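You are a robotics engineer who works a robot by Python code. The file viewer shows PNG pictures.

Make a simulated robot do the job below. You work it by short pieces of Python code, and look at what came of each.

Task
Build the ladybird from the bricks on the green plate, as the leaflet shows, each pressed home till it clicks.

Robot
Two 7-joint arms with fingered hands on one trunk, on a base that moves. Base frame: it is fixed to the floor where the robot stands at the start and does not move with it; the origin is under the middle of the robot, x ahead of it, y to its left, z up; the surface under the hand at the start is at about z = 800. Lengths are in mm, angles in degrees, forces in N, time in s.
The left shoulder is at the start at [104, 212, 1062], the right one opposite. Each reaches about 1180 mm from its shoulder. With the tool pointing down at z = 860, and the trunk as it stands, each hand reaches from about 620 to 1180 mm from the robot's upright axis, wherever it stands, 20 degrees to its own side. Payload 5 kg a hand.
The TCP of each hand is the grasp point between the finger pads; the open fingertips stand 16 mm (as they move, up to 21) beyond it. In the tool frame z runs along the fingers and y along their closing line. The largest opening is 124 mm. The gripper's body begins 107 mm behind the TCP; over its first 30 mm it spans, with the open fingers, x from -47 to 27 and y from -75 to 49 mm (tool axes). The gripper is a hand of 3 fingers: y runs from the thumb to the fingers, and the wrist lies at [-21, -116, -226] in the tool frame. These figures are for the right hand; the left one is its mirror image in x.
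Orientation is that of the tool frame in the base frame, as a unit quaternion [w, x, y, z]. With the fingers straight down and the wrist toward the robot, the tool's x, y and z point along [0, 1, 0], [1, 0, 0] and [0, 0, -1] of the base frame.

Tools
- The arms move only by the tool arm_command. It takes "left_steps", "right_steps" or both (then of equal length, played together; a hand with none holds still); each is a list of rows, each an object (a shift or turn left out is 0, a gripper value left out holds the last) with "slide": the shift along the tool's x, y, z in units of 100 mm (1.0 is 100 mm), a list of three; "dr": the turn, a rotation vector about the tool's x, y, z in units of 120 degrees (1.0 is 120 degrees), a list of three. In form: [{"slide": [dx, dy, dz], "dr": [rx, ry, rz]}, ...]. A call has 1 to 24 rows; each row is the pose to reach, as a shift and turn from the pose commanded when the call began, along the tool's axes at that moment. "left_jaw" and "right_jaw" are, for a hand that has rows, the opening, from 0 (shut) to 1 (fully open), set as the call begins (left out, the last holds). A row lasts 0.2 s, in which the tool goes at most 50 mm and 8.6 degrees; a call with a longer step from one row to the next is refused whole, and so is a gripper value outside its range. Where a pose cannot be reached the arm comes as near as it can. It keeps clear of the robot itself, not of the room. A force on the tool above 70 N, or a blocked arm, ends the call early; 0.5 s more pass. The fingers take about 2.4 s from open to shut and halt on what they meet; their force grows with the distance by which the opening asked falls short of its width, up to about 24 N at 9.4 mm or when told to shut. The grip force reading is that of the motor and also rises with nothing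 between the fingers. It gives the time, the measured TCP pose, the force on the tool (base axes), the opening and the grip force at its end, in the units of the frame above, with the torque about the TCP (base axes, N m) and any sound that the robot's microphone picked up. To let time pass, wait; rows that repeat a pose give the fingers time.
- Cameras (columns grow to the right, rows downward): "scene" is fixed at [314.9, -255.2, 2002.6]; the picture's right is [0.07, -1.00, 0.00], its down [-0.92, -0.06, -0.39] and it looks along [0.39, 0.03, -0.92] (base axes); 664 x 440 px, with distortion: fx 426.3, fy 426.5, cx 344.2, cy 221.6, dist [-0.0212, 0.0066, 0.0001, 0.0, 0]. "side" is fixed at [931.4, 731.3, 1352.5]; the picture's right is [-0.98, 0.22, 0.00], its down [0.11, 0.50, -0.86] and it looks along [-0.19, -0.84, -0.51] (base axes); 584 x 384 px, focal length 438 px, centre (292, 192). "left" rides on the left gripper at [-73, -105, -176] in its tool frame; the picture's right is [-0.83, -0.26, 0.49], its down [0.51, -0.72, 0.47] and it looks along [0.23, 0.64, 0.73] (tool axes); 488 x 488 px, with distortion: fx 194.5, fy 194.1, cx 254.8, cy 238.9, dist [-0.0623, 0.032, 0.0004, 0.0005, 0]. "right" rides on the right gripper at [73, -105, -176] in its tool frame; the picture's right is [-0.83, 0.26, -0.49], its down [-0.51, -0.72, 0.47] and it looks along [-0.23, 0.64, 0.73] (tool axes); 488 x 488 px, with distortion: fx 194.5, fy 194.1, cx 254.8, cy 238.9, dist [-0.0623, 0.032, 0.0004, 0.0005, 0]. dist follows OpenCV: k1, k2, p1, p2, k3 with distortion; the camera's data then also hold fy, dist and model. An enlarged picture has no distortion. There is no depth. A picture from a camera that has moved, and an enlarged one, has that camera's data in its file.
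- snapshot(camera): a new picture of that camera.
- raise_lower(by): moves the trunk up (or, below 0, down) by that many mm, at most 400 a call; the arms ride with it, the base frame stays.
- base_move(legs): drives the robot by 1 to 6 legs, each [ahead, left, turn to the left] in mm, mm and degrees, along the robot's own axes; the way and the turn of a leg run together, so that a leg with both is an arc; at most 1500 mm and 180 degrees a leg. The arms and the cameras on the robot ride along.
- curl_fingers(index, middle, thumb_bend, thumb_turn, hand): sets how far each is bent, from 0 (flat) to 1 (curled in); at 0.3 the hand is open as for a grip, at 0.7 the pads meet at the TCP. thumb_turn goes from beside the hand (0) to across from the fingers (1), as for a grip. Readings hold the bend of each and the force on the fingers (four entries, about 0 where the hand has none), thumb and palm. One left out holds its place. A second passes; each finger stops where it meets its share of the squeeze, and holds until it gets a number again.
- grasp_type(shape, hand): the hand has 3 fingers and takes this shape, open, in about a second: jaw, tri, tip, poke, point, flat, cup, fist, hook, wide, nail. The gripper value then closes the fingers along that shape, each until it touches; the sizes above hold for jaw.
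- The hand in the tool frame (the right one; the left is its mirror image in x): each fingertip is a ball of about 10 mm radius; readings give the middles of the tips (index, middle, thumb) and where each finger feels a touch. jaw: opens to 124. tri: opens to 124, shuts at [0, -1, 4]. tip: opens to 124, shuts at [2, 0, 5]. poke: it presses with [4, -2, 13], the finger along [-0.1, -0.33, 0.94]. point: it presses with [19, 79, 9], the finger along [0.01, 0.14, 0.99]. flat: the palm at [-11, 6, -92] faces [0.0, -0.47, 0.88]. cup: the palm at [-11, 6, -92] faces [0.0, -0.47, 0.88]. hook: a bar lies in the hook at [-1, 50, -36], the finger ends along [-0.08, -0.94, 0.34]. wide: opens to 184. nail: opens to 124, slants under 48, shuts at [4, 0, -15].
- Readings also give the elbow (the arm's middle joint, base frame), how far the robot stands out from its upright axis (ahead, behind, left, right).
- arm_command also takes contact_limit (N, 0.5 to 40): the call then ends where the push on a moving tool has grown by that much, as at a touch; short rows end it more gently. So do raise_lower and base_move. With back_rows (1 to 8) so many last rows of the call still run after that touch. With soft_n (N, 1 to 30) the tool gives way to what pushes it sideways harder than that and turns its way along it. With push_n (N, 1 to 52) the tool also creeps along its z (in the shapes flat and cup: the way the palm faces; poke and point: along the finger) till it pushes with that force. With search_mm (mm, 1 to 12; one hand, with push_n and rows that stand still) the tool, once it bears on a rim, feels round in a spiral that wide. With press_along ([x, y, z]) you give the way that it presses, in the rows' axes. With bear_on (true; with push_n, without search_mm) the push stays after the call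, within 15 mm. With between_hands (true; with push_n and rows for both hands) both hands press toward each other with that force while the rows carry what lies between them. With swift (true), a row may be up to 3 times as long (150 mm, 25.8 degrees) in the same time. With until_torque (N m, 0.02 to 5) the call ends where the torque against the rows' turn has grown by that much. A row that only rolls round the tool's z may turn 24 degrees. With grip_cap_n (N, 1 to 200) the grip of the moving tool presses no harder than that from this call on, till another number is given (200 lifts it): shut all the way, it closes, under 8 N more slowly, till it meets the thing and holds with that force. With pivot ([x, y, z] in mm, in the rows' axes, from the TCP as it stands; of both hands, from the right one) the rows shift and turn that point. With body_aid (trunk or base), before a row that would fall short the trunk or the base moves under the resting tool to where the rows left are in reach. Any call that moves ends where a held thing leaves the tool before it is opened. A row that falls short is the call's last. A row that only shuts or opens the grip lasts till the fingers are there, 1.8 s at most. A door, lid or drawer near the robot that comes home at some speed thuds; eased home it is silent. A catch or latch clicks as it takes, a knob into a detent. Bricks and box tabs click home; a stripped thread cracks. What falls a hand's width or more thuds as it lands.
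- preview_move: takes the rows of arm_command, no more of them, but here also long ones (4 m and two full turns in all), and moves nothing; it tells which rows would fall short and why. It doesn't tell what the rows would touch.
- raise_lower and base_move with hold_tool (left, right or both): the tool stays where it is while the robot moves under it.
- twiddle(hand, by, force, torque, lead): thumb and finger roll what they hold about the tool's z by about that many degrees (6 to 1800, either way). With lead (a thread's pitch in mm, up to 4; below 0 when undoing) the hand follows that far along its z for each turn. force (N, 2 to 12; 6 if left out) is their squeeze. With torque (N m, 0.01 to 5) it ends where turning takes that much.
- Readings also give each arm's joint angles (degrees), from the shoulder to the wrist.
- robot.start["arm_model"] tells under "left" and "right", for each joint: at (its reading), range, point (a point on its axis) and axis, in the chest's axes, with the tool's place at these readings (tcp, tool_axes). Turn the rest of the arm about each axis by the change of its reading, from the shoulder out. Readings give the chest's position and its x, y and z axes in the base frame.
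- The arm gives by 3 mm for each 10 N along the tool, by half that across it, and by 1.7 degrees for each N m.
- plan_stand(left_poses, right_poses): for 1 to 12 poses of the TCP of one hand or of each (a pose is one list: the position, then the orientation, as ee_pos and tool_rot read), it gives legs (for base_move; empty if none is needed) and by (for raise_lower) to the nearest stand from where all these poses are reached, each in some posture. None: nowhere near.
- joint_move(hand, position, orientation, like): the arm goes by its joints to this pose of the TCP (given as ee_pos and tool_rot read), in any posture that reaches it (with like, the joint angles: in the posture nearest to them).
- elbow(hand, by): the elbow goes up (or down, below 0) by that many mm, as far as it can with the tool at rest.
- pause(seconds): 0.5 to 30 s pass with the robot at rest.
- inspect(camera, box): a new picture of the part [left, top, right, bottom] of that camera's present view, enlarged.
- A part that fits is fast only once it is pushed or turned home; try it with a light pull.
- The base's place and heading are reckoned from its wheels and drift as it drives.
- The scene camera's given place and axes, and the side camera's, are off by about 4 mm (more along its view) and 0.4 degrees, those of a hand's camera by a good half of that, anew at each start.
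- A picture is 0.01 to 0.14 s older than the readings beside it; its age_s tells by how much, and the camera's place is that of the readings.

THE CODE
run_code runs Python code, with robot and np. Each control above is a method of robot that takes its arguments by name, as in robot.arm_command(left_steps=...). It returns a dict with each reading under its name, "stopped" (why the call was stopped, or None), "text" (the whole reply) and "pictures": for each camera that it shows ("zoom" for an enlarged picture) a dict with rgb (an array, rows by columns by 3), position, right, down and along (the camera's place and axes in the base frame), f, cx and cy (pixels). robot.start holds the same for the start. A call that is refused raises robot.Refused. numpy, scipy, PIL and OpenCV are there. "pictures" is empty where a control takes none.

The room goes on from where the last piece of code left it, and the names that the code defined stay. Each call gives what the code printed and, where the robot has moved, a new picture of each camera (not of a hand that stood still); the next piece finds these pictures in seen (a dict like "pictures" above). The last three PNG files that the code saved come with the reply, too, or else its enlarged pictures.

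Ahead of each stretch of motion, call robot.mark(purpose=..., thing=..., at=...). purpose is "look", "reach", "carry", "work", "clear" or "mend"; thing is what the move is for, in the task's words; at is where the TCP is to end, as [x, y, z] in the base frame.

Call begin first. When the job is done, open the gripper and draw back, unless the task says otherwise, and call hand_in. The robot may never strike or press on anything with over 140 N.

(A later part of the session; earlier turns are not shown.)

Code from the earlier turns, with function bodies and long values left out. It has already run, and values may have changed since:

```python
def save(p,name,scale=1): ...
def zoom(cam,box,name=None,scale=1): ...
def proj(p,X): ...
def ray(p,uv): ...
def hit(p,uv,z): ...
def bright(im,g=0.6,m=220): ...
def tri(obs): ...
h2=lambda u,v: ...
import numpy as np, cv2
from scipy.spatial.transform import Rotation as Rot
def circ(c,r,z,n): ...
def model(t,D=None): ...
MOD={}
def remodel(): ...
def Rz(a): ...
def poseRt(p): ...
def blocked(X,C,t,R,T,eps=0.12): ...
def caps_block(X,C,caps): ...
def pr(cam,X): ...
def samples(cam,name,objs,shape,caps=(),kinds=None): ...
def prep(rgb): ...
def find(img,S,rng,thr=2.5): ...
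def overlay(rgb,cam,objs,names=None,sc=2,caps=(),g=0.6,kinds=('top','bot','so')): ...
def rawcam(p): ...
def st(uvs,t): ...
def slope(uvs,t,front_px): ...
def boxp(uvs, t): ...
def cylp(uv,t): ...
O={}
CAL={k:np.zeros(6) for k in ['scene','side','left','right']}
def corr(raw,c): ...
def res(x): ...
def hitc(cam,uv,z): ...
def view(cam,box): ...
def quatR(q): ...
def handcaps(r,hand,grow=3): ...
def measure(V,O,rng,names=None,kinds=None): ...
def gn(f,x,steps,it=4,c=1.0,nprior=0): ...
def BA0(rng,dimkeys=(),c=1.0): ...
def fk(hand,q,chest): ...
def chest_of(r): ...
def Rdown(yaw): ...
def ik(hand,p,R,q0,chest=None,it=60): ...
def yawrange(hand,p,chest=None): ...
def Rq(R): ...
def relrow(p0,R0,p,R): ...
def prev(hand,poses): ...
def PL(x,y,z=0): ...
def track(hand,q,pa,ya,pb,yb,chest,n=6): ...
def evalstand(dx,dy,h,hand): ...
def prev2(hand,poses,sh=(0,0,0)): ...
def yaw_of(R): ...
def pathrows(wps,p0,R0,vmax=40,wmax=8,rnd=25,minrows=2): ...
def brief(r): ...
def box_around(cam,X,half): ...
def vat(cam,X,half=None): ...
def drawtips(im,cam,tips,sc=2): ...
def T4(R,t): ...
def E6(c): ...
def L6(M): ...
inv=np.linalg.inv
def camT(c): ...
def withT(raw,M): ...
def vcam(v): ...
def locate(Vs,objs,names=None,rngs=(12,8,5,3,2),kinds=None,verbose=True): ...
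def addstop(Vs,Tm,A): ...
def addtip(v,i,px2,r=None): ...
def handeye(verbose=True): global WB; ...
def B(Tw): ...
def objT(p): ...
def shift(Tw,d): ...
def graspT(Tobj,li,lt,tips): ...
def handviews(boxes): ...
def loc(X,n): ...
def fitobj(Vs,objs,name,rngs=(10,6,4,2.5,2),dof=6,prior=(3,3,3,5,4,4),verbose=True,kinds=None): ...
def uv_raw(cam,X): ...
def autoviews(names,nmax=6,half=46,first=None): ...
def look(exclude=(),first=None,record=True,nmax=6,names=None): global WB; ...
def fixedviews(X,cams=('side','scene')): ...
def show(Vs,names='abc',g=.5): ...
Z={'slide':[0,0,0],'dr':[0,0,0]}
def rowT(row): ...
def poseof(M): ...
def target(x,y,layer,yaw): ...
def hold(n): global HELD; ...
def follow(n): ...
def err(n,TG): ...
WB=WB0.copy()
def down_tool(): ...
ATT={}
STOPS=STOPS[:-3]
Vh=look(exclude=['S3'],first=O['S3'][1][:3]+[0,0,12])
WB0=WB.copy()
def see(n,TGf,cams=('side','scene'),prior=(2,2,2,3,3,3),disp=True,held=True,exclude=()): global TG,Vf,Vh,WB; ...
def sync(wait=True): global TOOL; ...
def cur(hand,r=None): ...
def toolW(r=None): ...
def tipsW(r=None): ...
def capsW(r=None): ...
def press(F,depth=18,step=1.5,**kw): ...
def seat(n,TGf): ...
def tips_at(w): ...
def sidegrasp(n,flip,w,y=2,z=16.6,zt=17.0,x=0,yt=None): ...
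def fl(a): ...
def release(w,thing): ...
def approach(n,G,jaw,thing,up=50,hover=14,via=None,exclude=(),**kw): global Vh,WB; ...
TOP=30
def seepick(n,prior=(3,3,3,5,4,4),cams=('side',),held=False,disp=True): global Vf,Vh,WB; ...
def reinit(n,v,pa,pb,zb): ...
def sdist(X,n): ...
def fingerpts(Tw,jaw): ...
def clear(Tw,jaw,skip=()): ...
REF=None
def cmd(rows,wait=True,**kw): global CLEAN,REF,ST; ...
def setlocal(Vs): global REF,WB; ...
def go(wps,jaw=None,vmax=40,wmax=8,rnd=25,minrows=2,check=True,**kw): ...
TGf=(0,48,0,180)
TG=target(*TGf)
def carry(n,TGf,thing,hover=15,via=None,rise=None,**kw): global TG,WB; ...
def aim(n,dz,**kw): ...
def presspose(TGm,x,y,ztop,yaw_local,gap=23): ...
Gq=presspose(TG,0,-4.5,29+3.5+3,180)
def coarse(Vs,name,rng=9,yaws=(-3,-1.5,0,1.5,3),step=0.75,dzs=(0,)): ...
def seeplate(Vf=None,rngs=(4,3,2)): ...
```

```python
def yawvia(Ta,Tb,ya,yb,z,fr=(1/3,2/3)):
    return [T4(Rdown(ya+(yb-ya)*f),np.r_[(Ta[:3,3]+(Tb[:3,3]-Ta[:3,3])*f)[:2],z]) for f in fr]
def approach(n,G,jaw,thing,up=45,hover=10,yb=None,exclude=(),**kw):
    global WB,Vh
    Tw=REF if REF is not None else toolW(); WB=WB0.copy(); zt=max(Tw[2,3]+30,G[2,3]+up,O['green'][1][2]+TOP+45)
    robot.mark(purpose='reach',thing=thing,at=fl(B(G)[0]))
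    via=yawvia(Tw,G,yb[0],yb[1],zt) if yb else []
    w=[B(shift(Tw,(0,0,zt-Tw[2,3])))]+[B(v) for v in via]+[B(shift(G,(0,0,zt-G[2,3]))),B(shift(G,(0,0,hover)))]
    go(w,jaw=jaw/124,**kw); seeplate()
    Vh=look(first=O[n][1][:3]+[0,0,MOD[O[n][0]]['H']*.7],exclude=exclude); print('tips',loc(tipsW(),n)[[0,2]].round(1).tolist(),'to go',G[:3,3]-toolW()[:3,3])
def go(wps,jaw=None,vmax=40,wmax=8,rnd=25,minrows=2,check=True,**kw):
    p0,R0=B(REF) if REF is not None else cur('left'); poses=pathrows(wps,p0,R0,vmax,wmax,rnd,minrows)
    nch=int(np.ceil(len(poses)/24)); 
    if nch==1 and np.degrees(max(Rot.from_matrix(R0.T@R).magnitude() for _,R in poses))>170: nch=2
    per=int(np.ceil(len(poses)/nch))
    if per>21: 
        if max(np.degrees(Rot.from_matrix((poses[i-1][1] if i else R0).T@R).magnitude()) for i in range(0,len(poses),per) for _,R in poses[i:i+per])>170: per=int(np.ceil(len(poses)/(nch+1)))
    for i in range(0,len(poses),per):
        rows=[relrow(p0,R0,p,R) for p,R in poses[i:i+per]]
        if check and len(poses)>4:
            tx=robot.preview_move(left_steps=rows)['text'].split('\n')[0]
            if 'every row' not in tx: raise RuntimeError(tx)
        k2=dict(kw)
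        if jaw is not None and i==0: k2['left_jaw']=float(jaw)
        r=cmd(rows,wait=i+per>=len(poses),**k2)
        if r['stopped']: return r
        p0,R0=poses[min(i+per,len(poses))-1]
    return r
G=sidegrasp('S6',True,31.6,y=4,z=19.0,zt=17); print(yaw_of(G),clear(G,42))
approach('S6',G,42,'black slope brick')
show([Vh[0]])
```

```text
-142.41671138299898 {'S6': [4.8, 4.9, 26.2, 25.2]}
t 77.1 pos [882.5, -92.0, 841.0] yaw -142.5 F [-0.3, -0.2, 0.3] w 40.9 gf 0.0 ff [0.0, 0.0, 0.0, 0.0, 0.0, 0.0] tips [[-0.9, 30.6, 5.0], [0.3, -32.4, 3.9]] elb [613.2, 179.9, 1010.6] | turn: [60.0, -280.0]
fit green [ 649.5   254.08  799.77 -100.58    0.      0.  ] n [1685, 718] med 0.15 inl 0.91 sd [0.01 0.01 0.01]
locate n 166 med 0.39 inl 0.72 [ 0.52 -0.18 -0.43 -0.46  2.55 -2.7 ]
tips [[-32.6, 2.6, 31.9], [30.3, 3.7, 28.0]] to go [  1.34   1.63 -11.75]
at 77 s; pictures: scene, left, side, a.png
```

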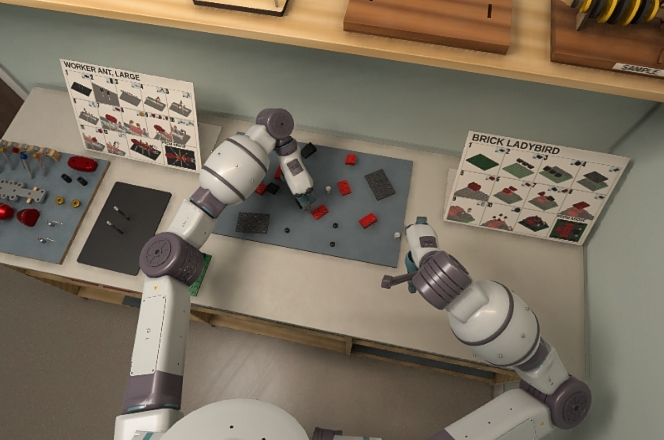

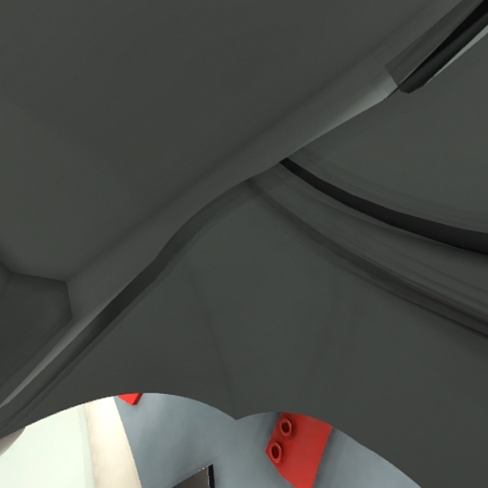

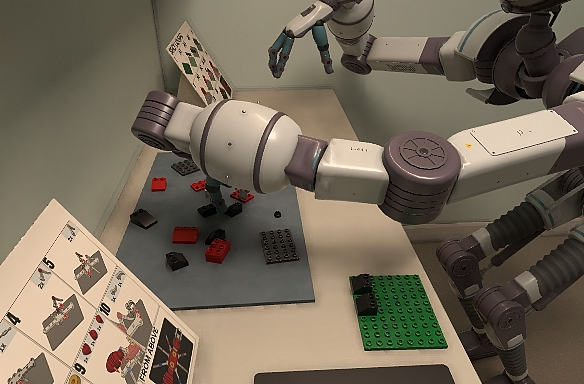

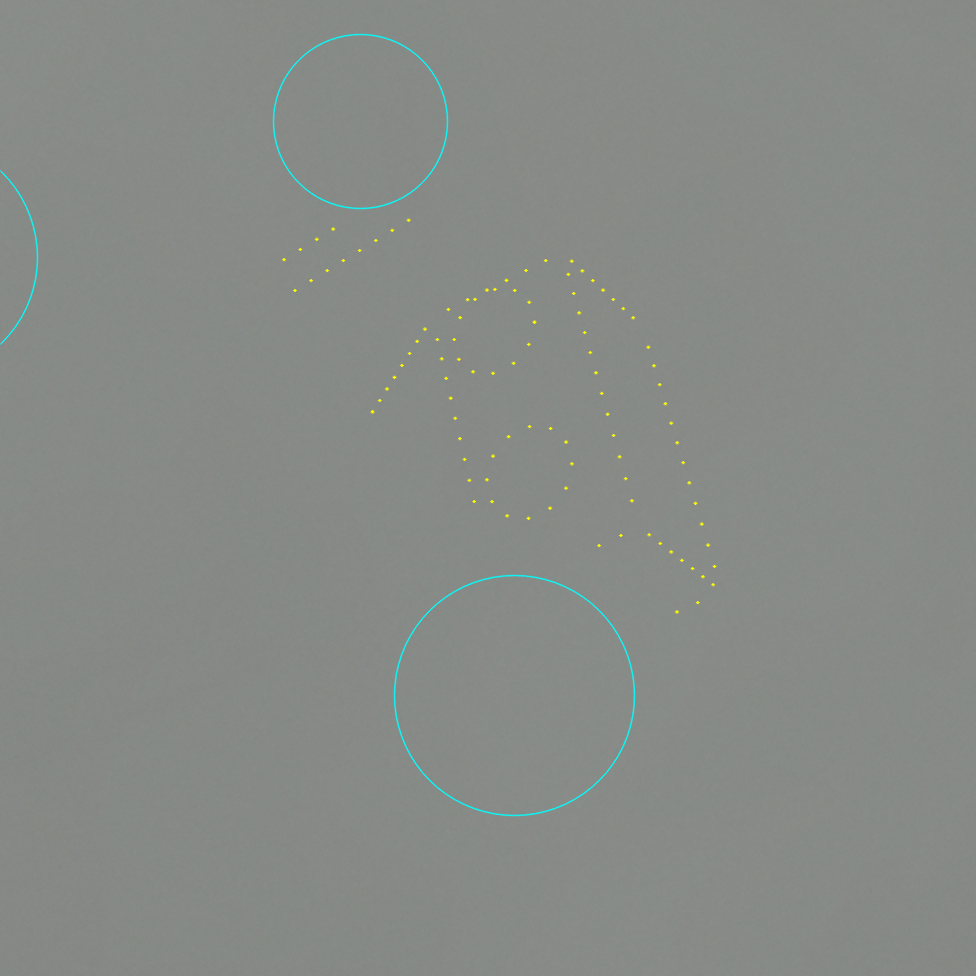

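```python
import inspect
names=['fl','toolW','tipsW','loc','B','shift','objT','poseof','target','yaw_of','Rdown','cmd','go','press','down_tool','release','approach','sidegrasp','graspT','tips_at','presspose','clear','seepick','hold','follow','carry','yawvia','aim','see','seeplate','look','fixedviews','fitobj','coarse','reinit','show','vat','view','save','bright','err','seat','handeye','locate']
names=['fl','toolW','tipsW','loc','B','shift','objT','poseof','target','yaw_of','Rdown','cmd','go','press','down_tool','release','approach','sidegrasp','graspT','tips_at','setlocal','fingerpts']
for s_ in STOPS[-3:]: print(poseof(inv(s_['T'])@WB0@s_['raw']@E6(CAL['left'])), np.sqrt(np.diag(s_['cov'])))
STOPS.pop(); WB=WB0.copy(); REF=toolW()
print(WB0,CAL)
G=sidegrasp('S6',True,31.6,y=4,z=19.0,zt=17)
print('tips',loc(tipsW(),'S6')[[0,2]].round(1).tolist(),'to go',G[:3,3]-toolW()[:3,3], yaw_of(G[:3,:3]), yaw_of(toolW()[:3,:3]))
Vf=fixedviews(O['S6'][1][:3]+[0,0,20]); show(Vf)
```

```text
[ 0.2   0.9   0.79  0.01 -0.11 -0.1 ] [0.02 0.02 0.02 0.09 0.13 0.05]
[ 1.15 -0.79 -1.22  0.03 -0.1  -0.05] [0.02 0.02 0.02 0.09 0.13 0.05]
[ 0.49 -2.52  2.72  0.43 -0.52  0.18] [0.18 0.09 0.06 0.24 0.67 0.33]
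[[ 1.   -0.   -0.   -2.07]
 [ 0.    1.   -0.    4.9 ]
 [ 0.    0.    1.    0.19]
 [ 0.    0.    0.    1.  ]] {'scene': array([ 0.25,  0.03,  0.47,  3.6 ,  1.85, -5.92]), 'side': array([-0.33,  0.14, -0.06, -1.02,  0.73,  2.33]), 'left': array([-0.28,  0.25, -0.32,  0.87, -1.51, -2.54]), 'right': array([-0.05,  0.  , -0.12, -1.33, -0.87,  3.56])}
tips [[-34.4, 3.1, 29.9], [28.5, 4.0, 26.6]] to go [  3.08   2.37 -10.06] -142.41671138299898 -142.47686602328545
at 77 s; pictures: a.png, b.png
```

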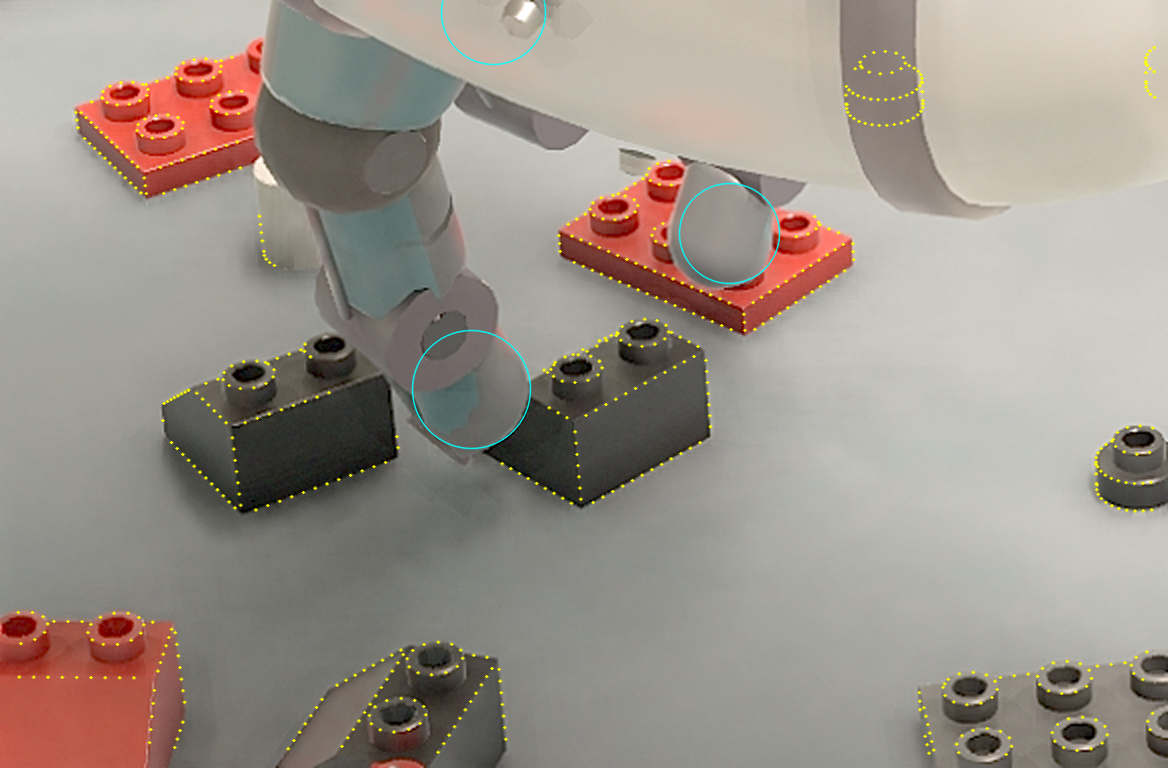

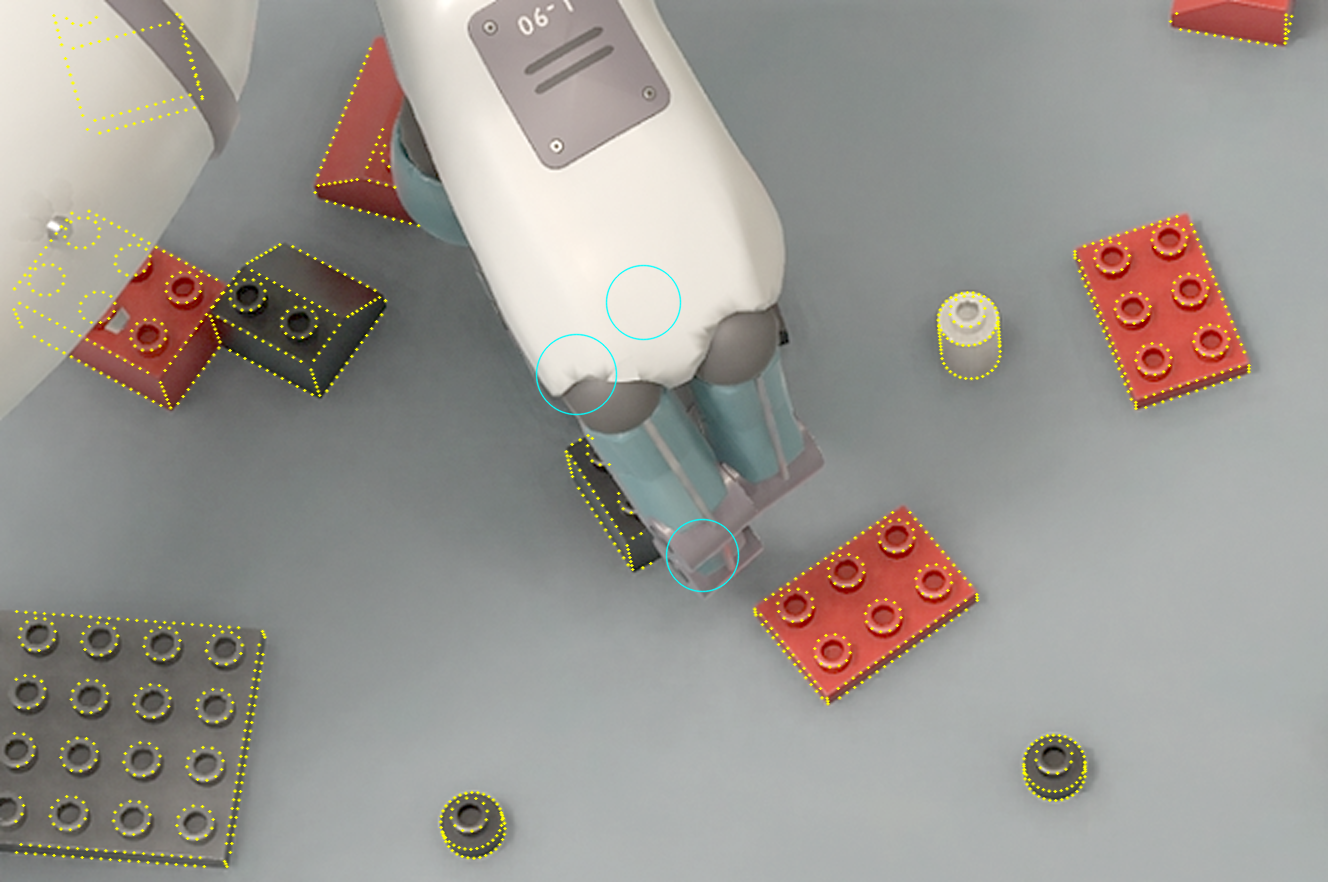

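```python
REF=shift(toolW(),(1.0,0.2,-0.3))
robot.mark(purpose='reach',thing='black slope',at=fl(B(G)[0]))
go([B(G)],vmax=8,check=False)
cmd([Z],left_jaw=25/124,grip_cap_n=4)
print('tips',loc(tipsW(),'S6')[[0,2]].round(1).tolist(),'ref-tool',REF[:3,3]-toolW()[:3,3])
Vf=fixedviews(O['S6'][1][:3]+[0,0,12]); fitobj(Vf,O,'S6'); show(Vf)
```

```text
t 78.0 pos [885.8, -90.1, 829.4] yaw -142.4 F [0.4, -0.2, -0.1] w 40.9 gf 0.1 ff [0.0, 0.1, 0.0, 0.1, 0.0, 0.0] tips [[-0.9, 30.6, 5.0], [0.3, -32.4, 3.9]] elb [612.0, 179.4, 1010.1] | turn: [60.0, -280.0]
t 79.1 pos [885.8, -90.1, 829.6] yaw -142.4 F [0.1, 0.4, 0.0] w 29.6 gf 4.1 ff [2.6, 0.0, 0.1, 0.1, 2.7, 0.0] tips [[-2.6, 23.1, 5.6], [-0.5, -25.9, 3.6]] elb [612.0, 179.4, 1010.1] | left_mean force: [-0.14, 0.0, -0.06] / left_touch: [[-1.1, 15.4, 5.3], -, [-1.6, -16.5, 3.9]] / turn: [60.0, -280.0]
tips [[-22.7, 4.9, 19.3], [26.3, 4.5, 18.0]] ref-tool [-0.49 -0.03 -0.68]
fit S6 [886.12 -87.27 807.98  34.26   0.85   0.16] n [100, 52] med 0.18 inl 0.91 sd [0.17 0.16 0.12 0.4  0.36 0.46]
at 79 s; pictures: scene, left, side, a.png, b.png
```

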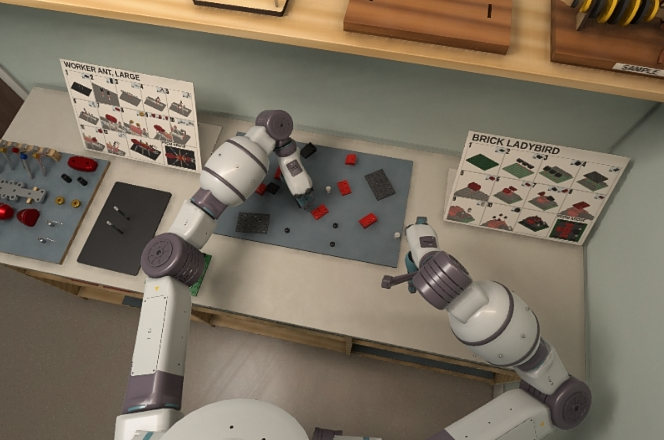

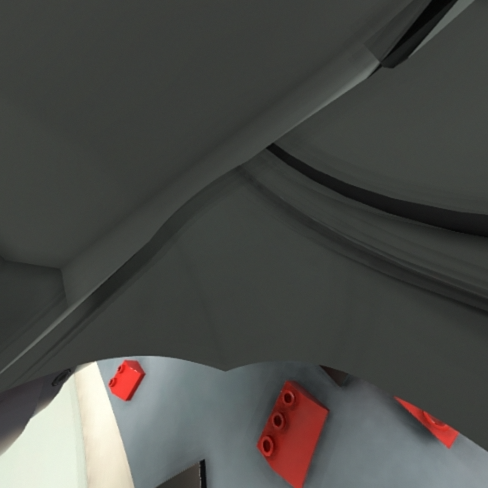

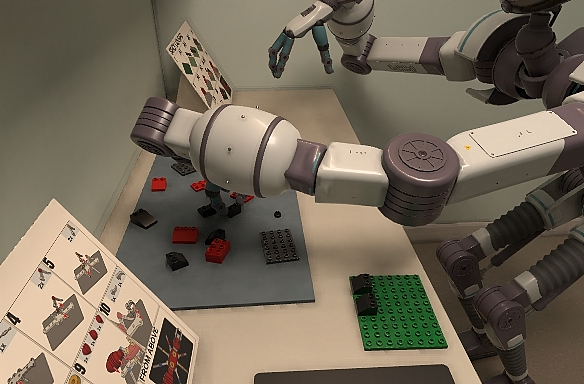

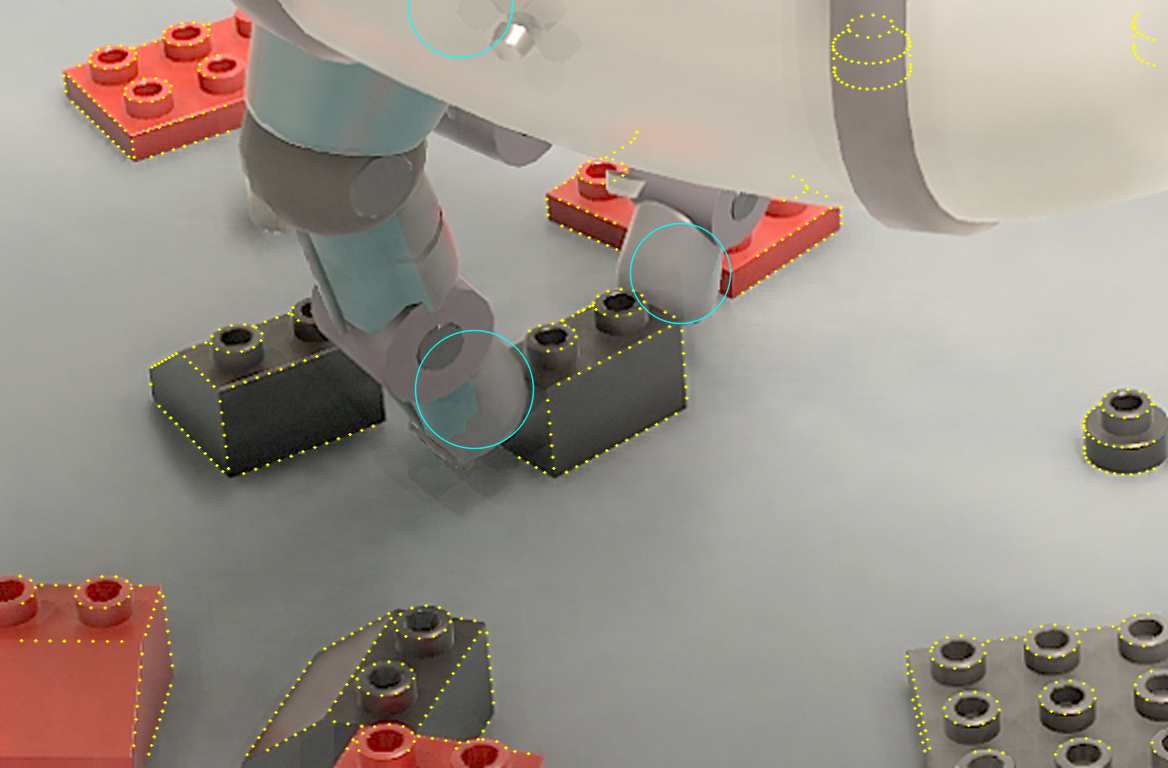

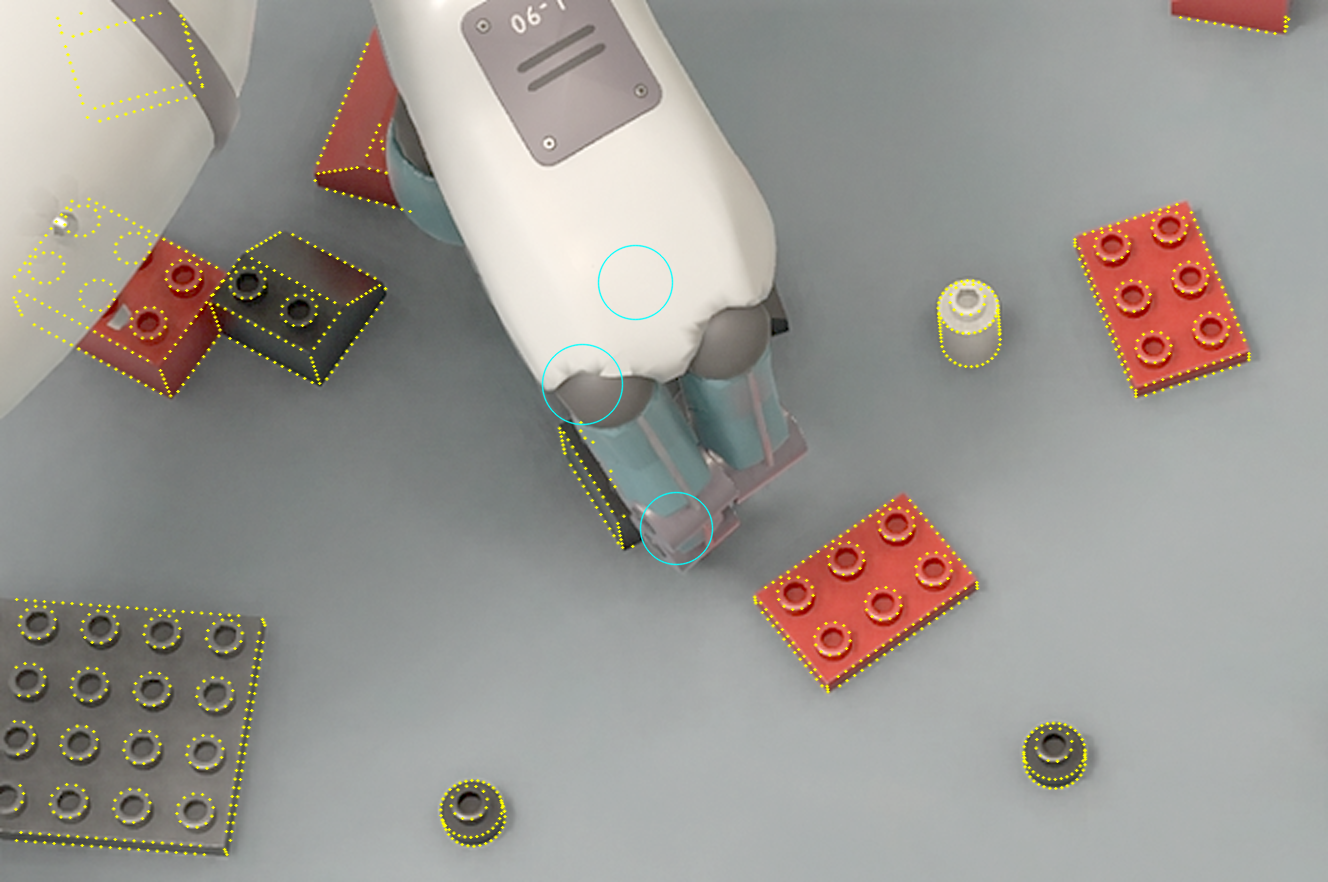

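```python
REF=toolW(); hold('S6')
TGf=(-48,48,0,180)
r=carry('S6',TGf,'black slope',hover=15)
e=see('S6',TGf,prior=(3,3,3,3,3,3))
```

```text
t 82.4 pos [705.7, 287.7, 842.6] yaw -97.6 F [-0.3, -0.5, 0.0] w 29.3 gf 3.4 ff [2.8, 0.0, 0.0, 0.0, 2.7, 0.0] tips [[-2.6, 23.1, 5.6], [0.4, -25.4, 2.9]] elb [322.5, 552.4, 1002.5] | left_touch: [[-0.8, 15.4, 5.1], -, [0.2, -16.3, 4.3]] / turn: [110.0, -220.0]
fit green [ 649.51  254.05  799.77 -100.57    0.      0.  ] n [544, 1999] med 0.16 inl 0.89 sd [0.01 0.01 0.02]
locate n 3133 med 0.19 inl 0.93 [-0.01 -0.08  0.11 -1.09  0.81  0.62]
fit S6 [706.89 290.72 818.55  79.08  -0.53  -0.62] n [95, 38, 73] med 0.16 inl 0.89 sd [0.06 0.1  0.09 0.17 0.23 0.22]
ERR [-1.43 -1.69 12.38 -0.36 -0.71  0.41] tips [[-23.7, 4.1, 18.1], [25.0, 4.0, 17.3]]
at 82 s; pictures: scene, left, side, a.png, b.png, c.png
```

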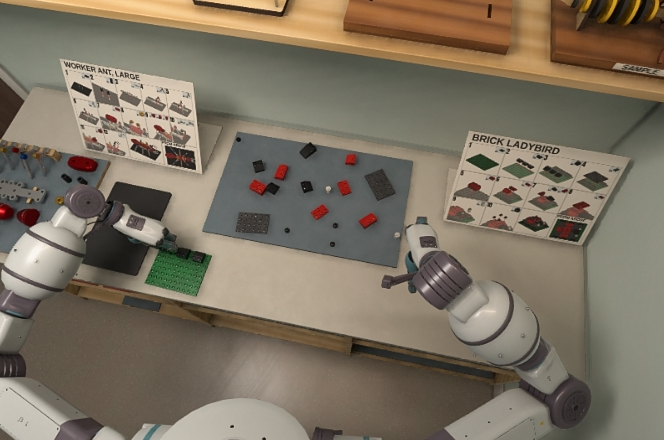

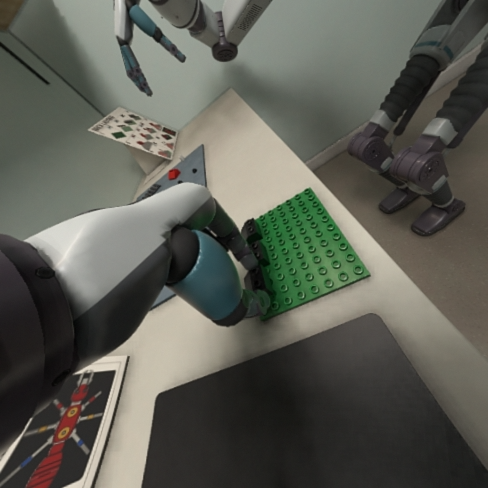

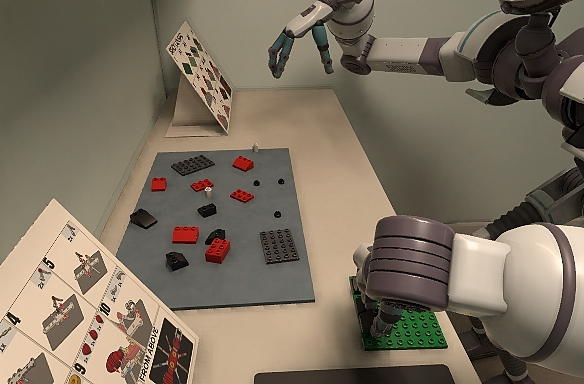

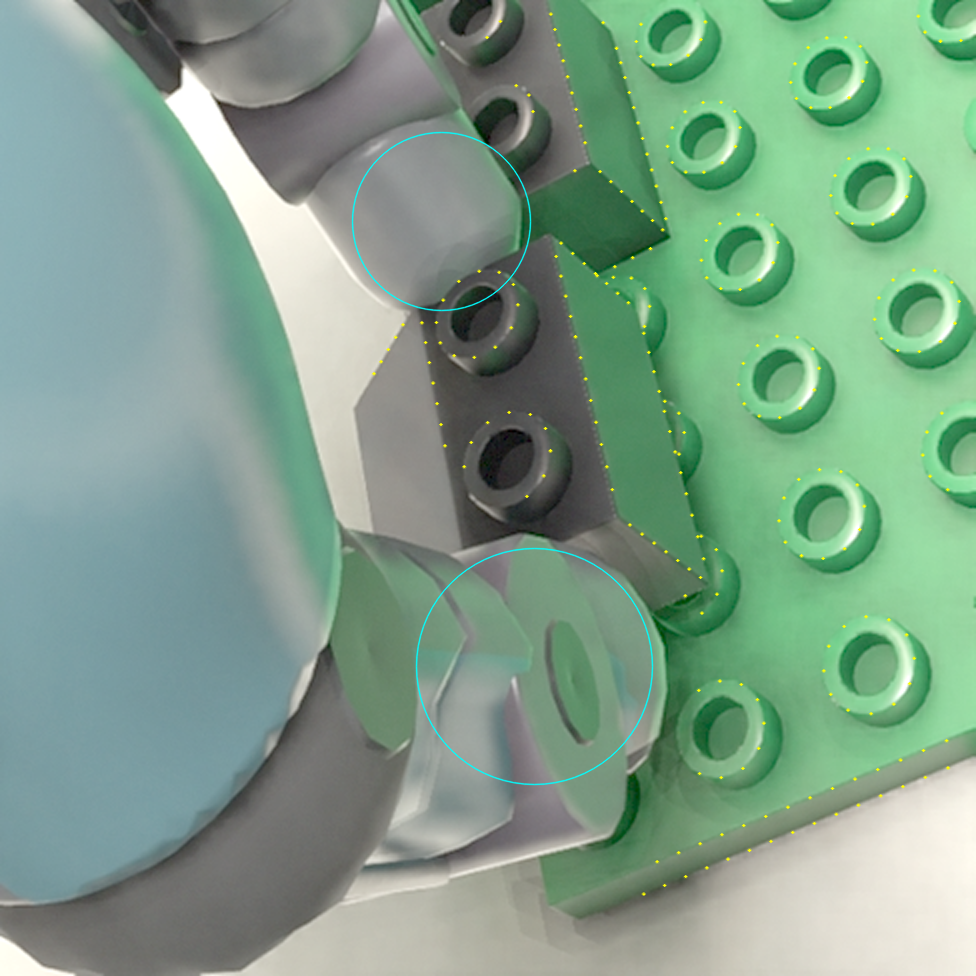

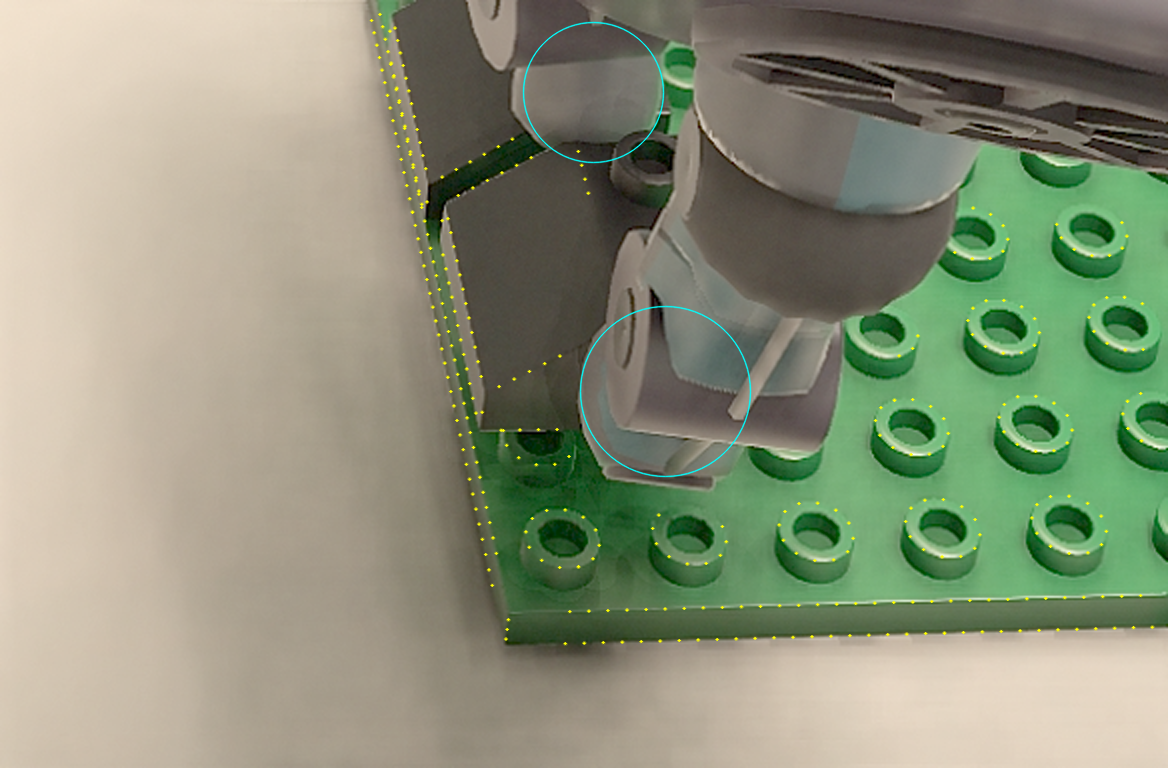

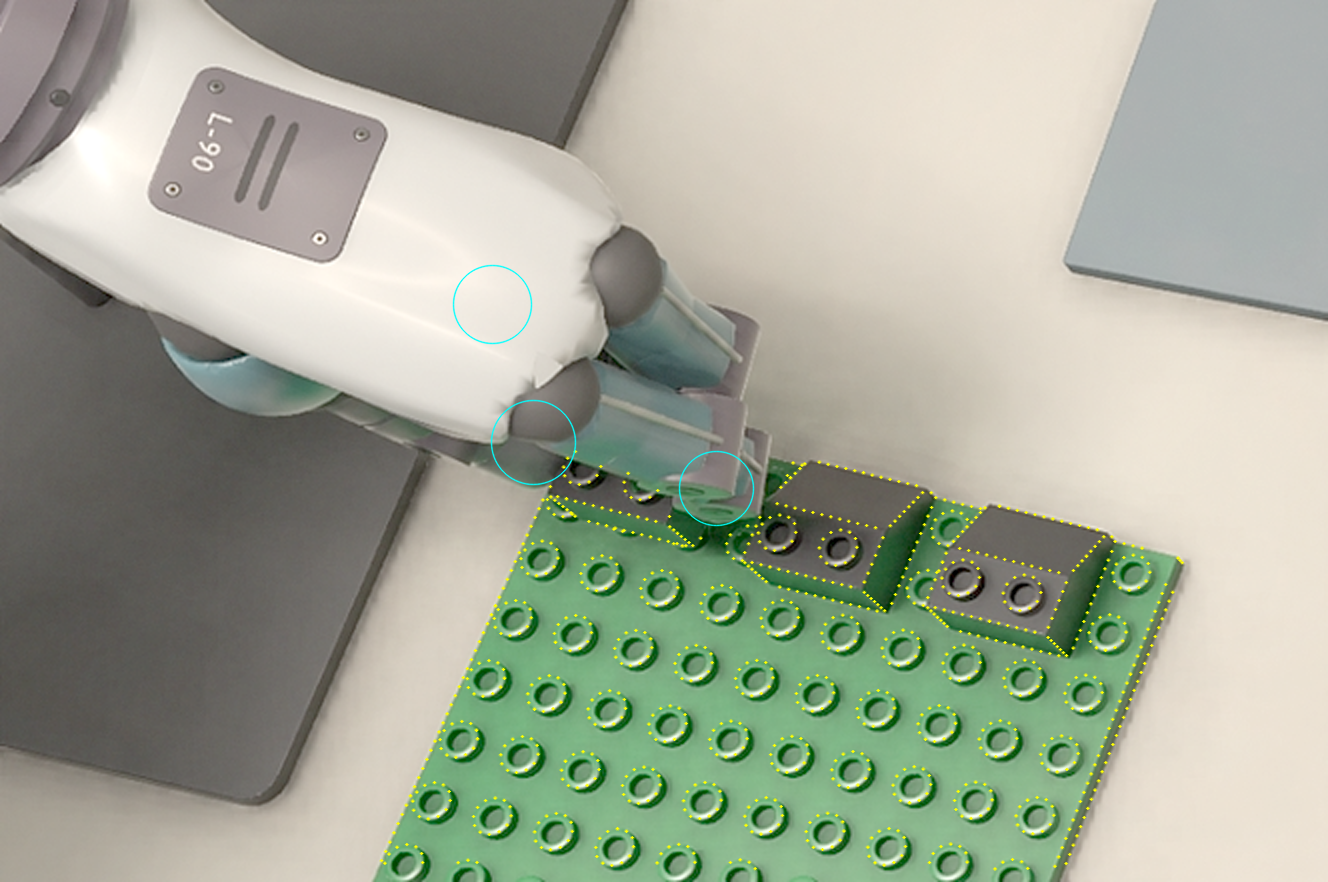

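```python
aim('S6',7.6)
e=see('S6',TGf,disp=False)
```

```text
t 83.4 pos [704.5, 287.7, 836.2] yaw -97.0 F [0.1, 0.7, -0.2] w 27.2 gf 4.3 ff [3.0, 0.0, 0.1, 0.0, 3.0, 0.0] tips [[-2.6, 23.1, 5.6], [0.3, -25.2, 4.3]] elb [318.4, 552.5, 1002.9] | left_touch: [[-1.4, 14.5, 5.0], -, [-0.5, -15.8, 3.6]] / turn: [110.0, -220.0]
fit green [ 649.51  254.05  799.77 -100.56    0.      0.  ] n [487, 1987] med 0.16 inl 0.89 sd [0.01 0.02 0.02]
locate n 3171 med 0.19 inl 0.92 [ 0.11 -0.04  0.01  0.66  0.57 -0.12]
fit S6 [704.81 292.   813.07  80.24  -1.32   0.15] n [100, 43, 78] med 0.23 inl 0.90 sd [0.06 0.11 0.09 0.18 0.23 0.23]
ERR [-0.56  0.6   6.9   0.8  -0.1   1.32] tips [[-23.4, 4.2, 18.2], [25.0, 3.6, 17.2]]
at 83 s; pictures: scene, left, side, 784_zoom.png, 786_zoom.png, 788_zoom.png
```

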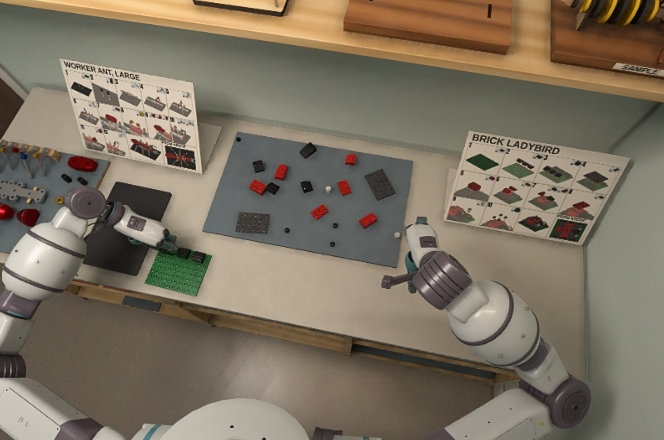

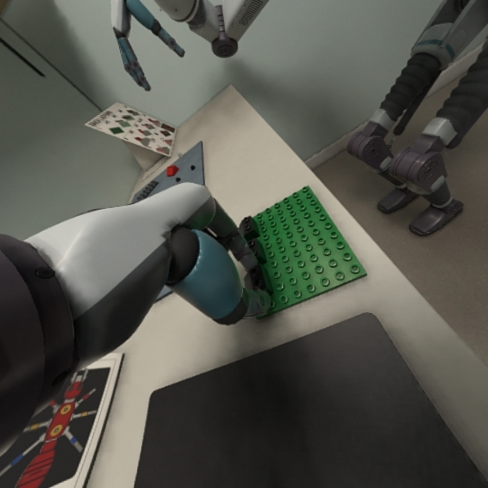

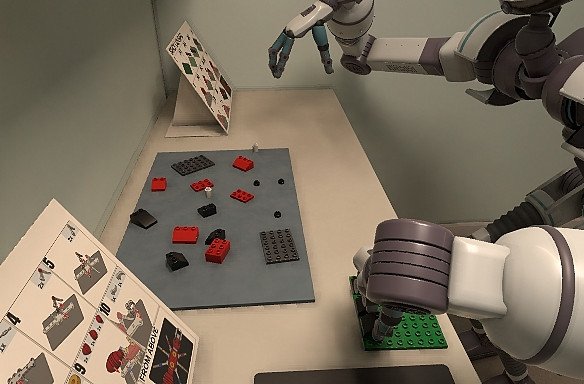

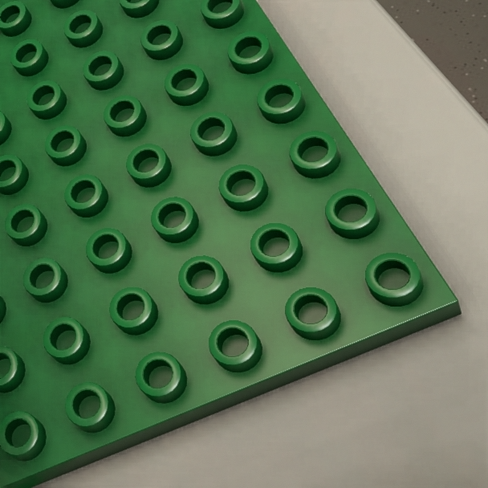

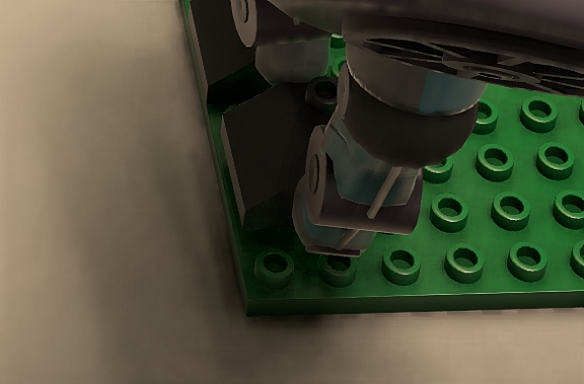

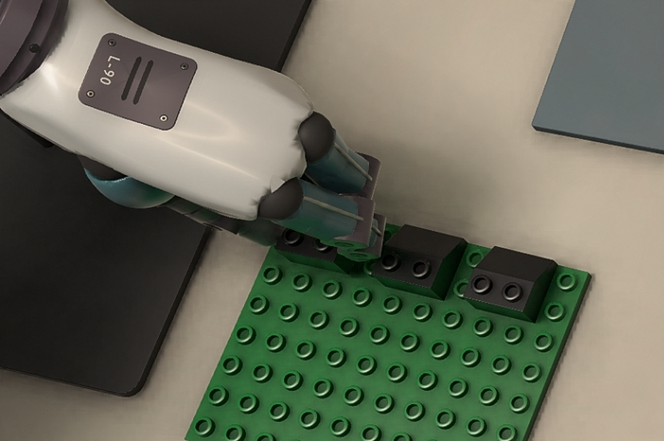

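```python
def letgo_to_press(n,TGf,w,y,yawl,thing,ztop=35.5,rise=12,x=0):
    global TG
    TG=target(*TGf); P=presspose(TG,x,y,ztop,yawl)
    robot.mark(purpose='work',thing=thing,at=fl(B(shift(P,(0,0,-8)))[0]))
    cmd([Z],left_jaw=w/124,wait=False)
    go([B(shift(REF,(0,0,rise)))],vmax=12,check=False)
    return P
P=letgo_to_press('S6',TGf,36,-2,180,'black slope')
O['S6'][1]=poseof(shift(TG,(0,0,3.3)))
e=see('S6',TGf,held=False)
```

```text
t 84.6 pos [704.6, 287.8, 836.3] yaw -97.0 F [0.7, 0.0, 0.9] w 33.2 gf 0.0 ff [0.2, 0.0, 0.0, 0.1, 0.1, 0.1] tips [[-1.3, 27.5, 4.6], [-0.1, -28.5, 4.1]] elb [318.4, 552.5, 1002.9] | left_mean force: [0.09, 0.22, 0.25] / turn: [110.0, -220.0]
t 85.6 pos [703.9, 287.9, 848.7] yaw -97.0 F [-0.3, -0.8, 0.9] w 33.8 gf 0.0 ff [0.0, 0.0, 0.1, 0.1, 0.0, 0.0] tips [[-0.5, 28.1, 5.2], [-0.1, -28.5, 4.1]] elb [324.9, 554.4, 1011.1] | turn: [110.0, -220.0]
fit green [ 649.5   252.25  799.77 -101.05    0.      0.  ] n [594, 2011] med 0.17 inl 0.89 sd [0.01 0.01 0.01]
locate n 3477 med 0.20 inl 0.92 [-0.07  0.02  0.04 -0.05 -0.72  0.02]
fit S6 [705.78 289.99 809.61  79.01  -0.09  -2.64] n [110, 52, 94] med 0.24 inl 0.92 sd [0.06 0.1  0.09 0.16 0.24 0.22]
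ERR [-0.17 -0.01  3.44  0.05 -2.61 -0.42] tips [[-25.8, 1.4, 35.7], [30.6, 5.0, 32.5]]
at 86 s; pictures: scene, left, side, a.png, b.png, c.png
```

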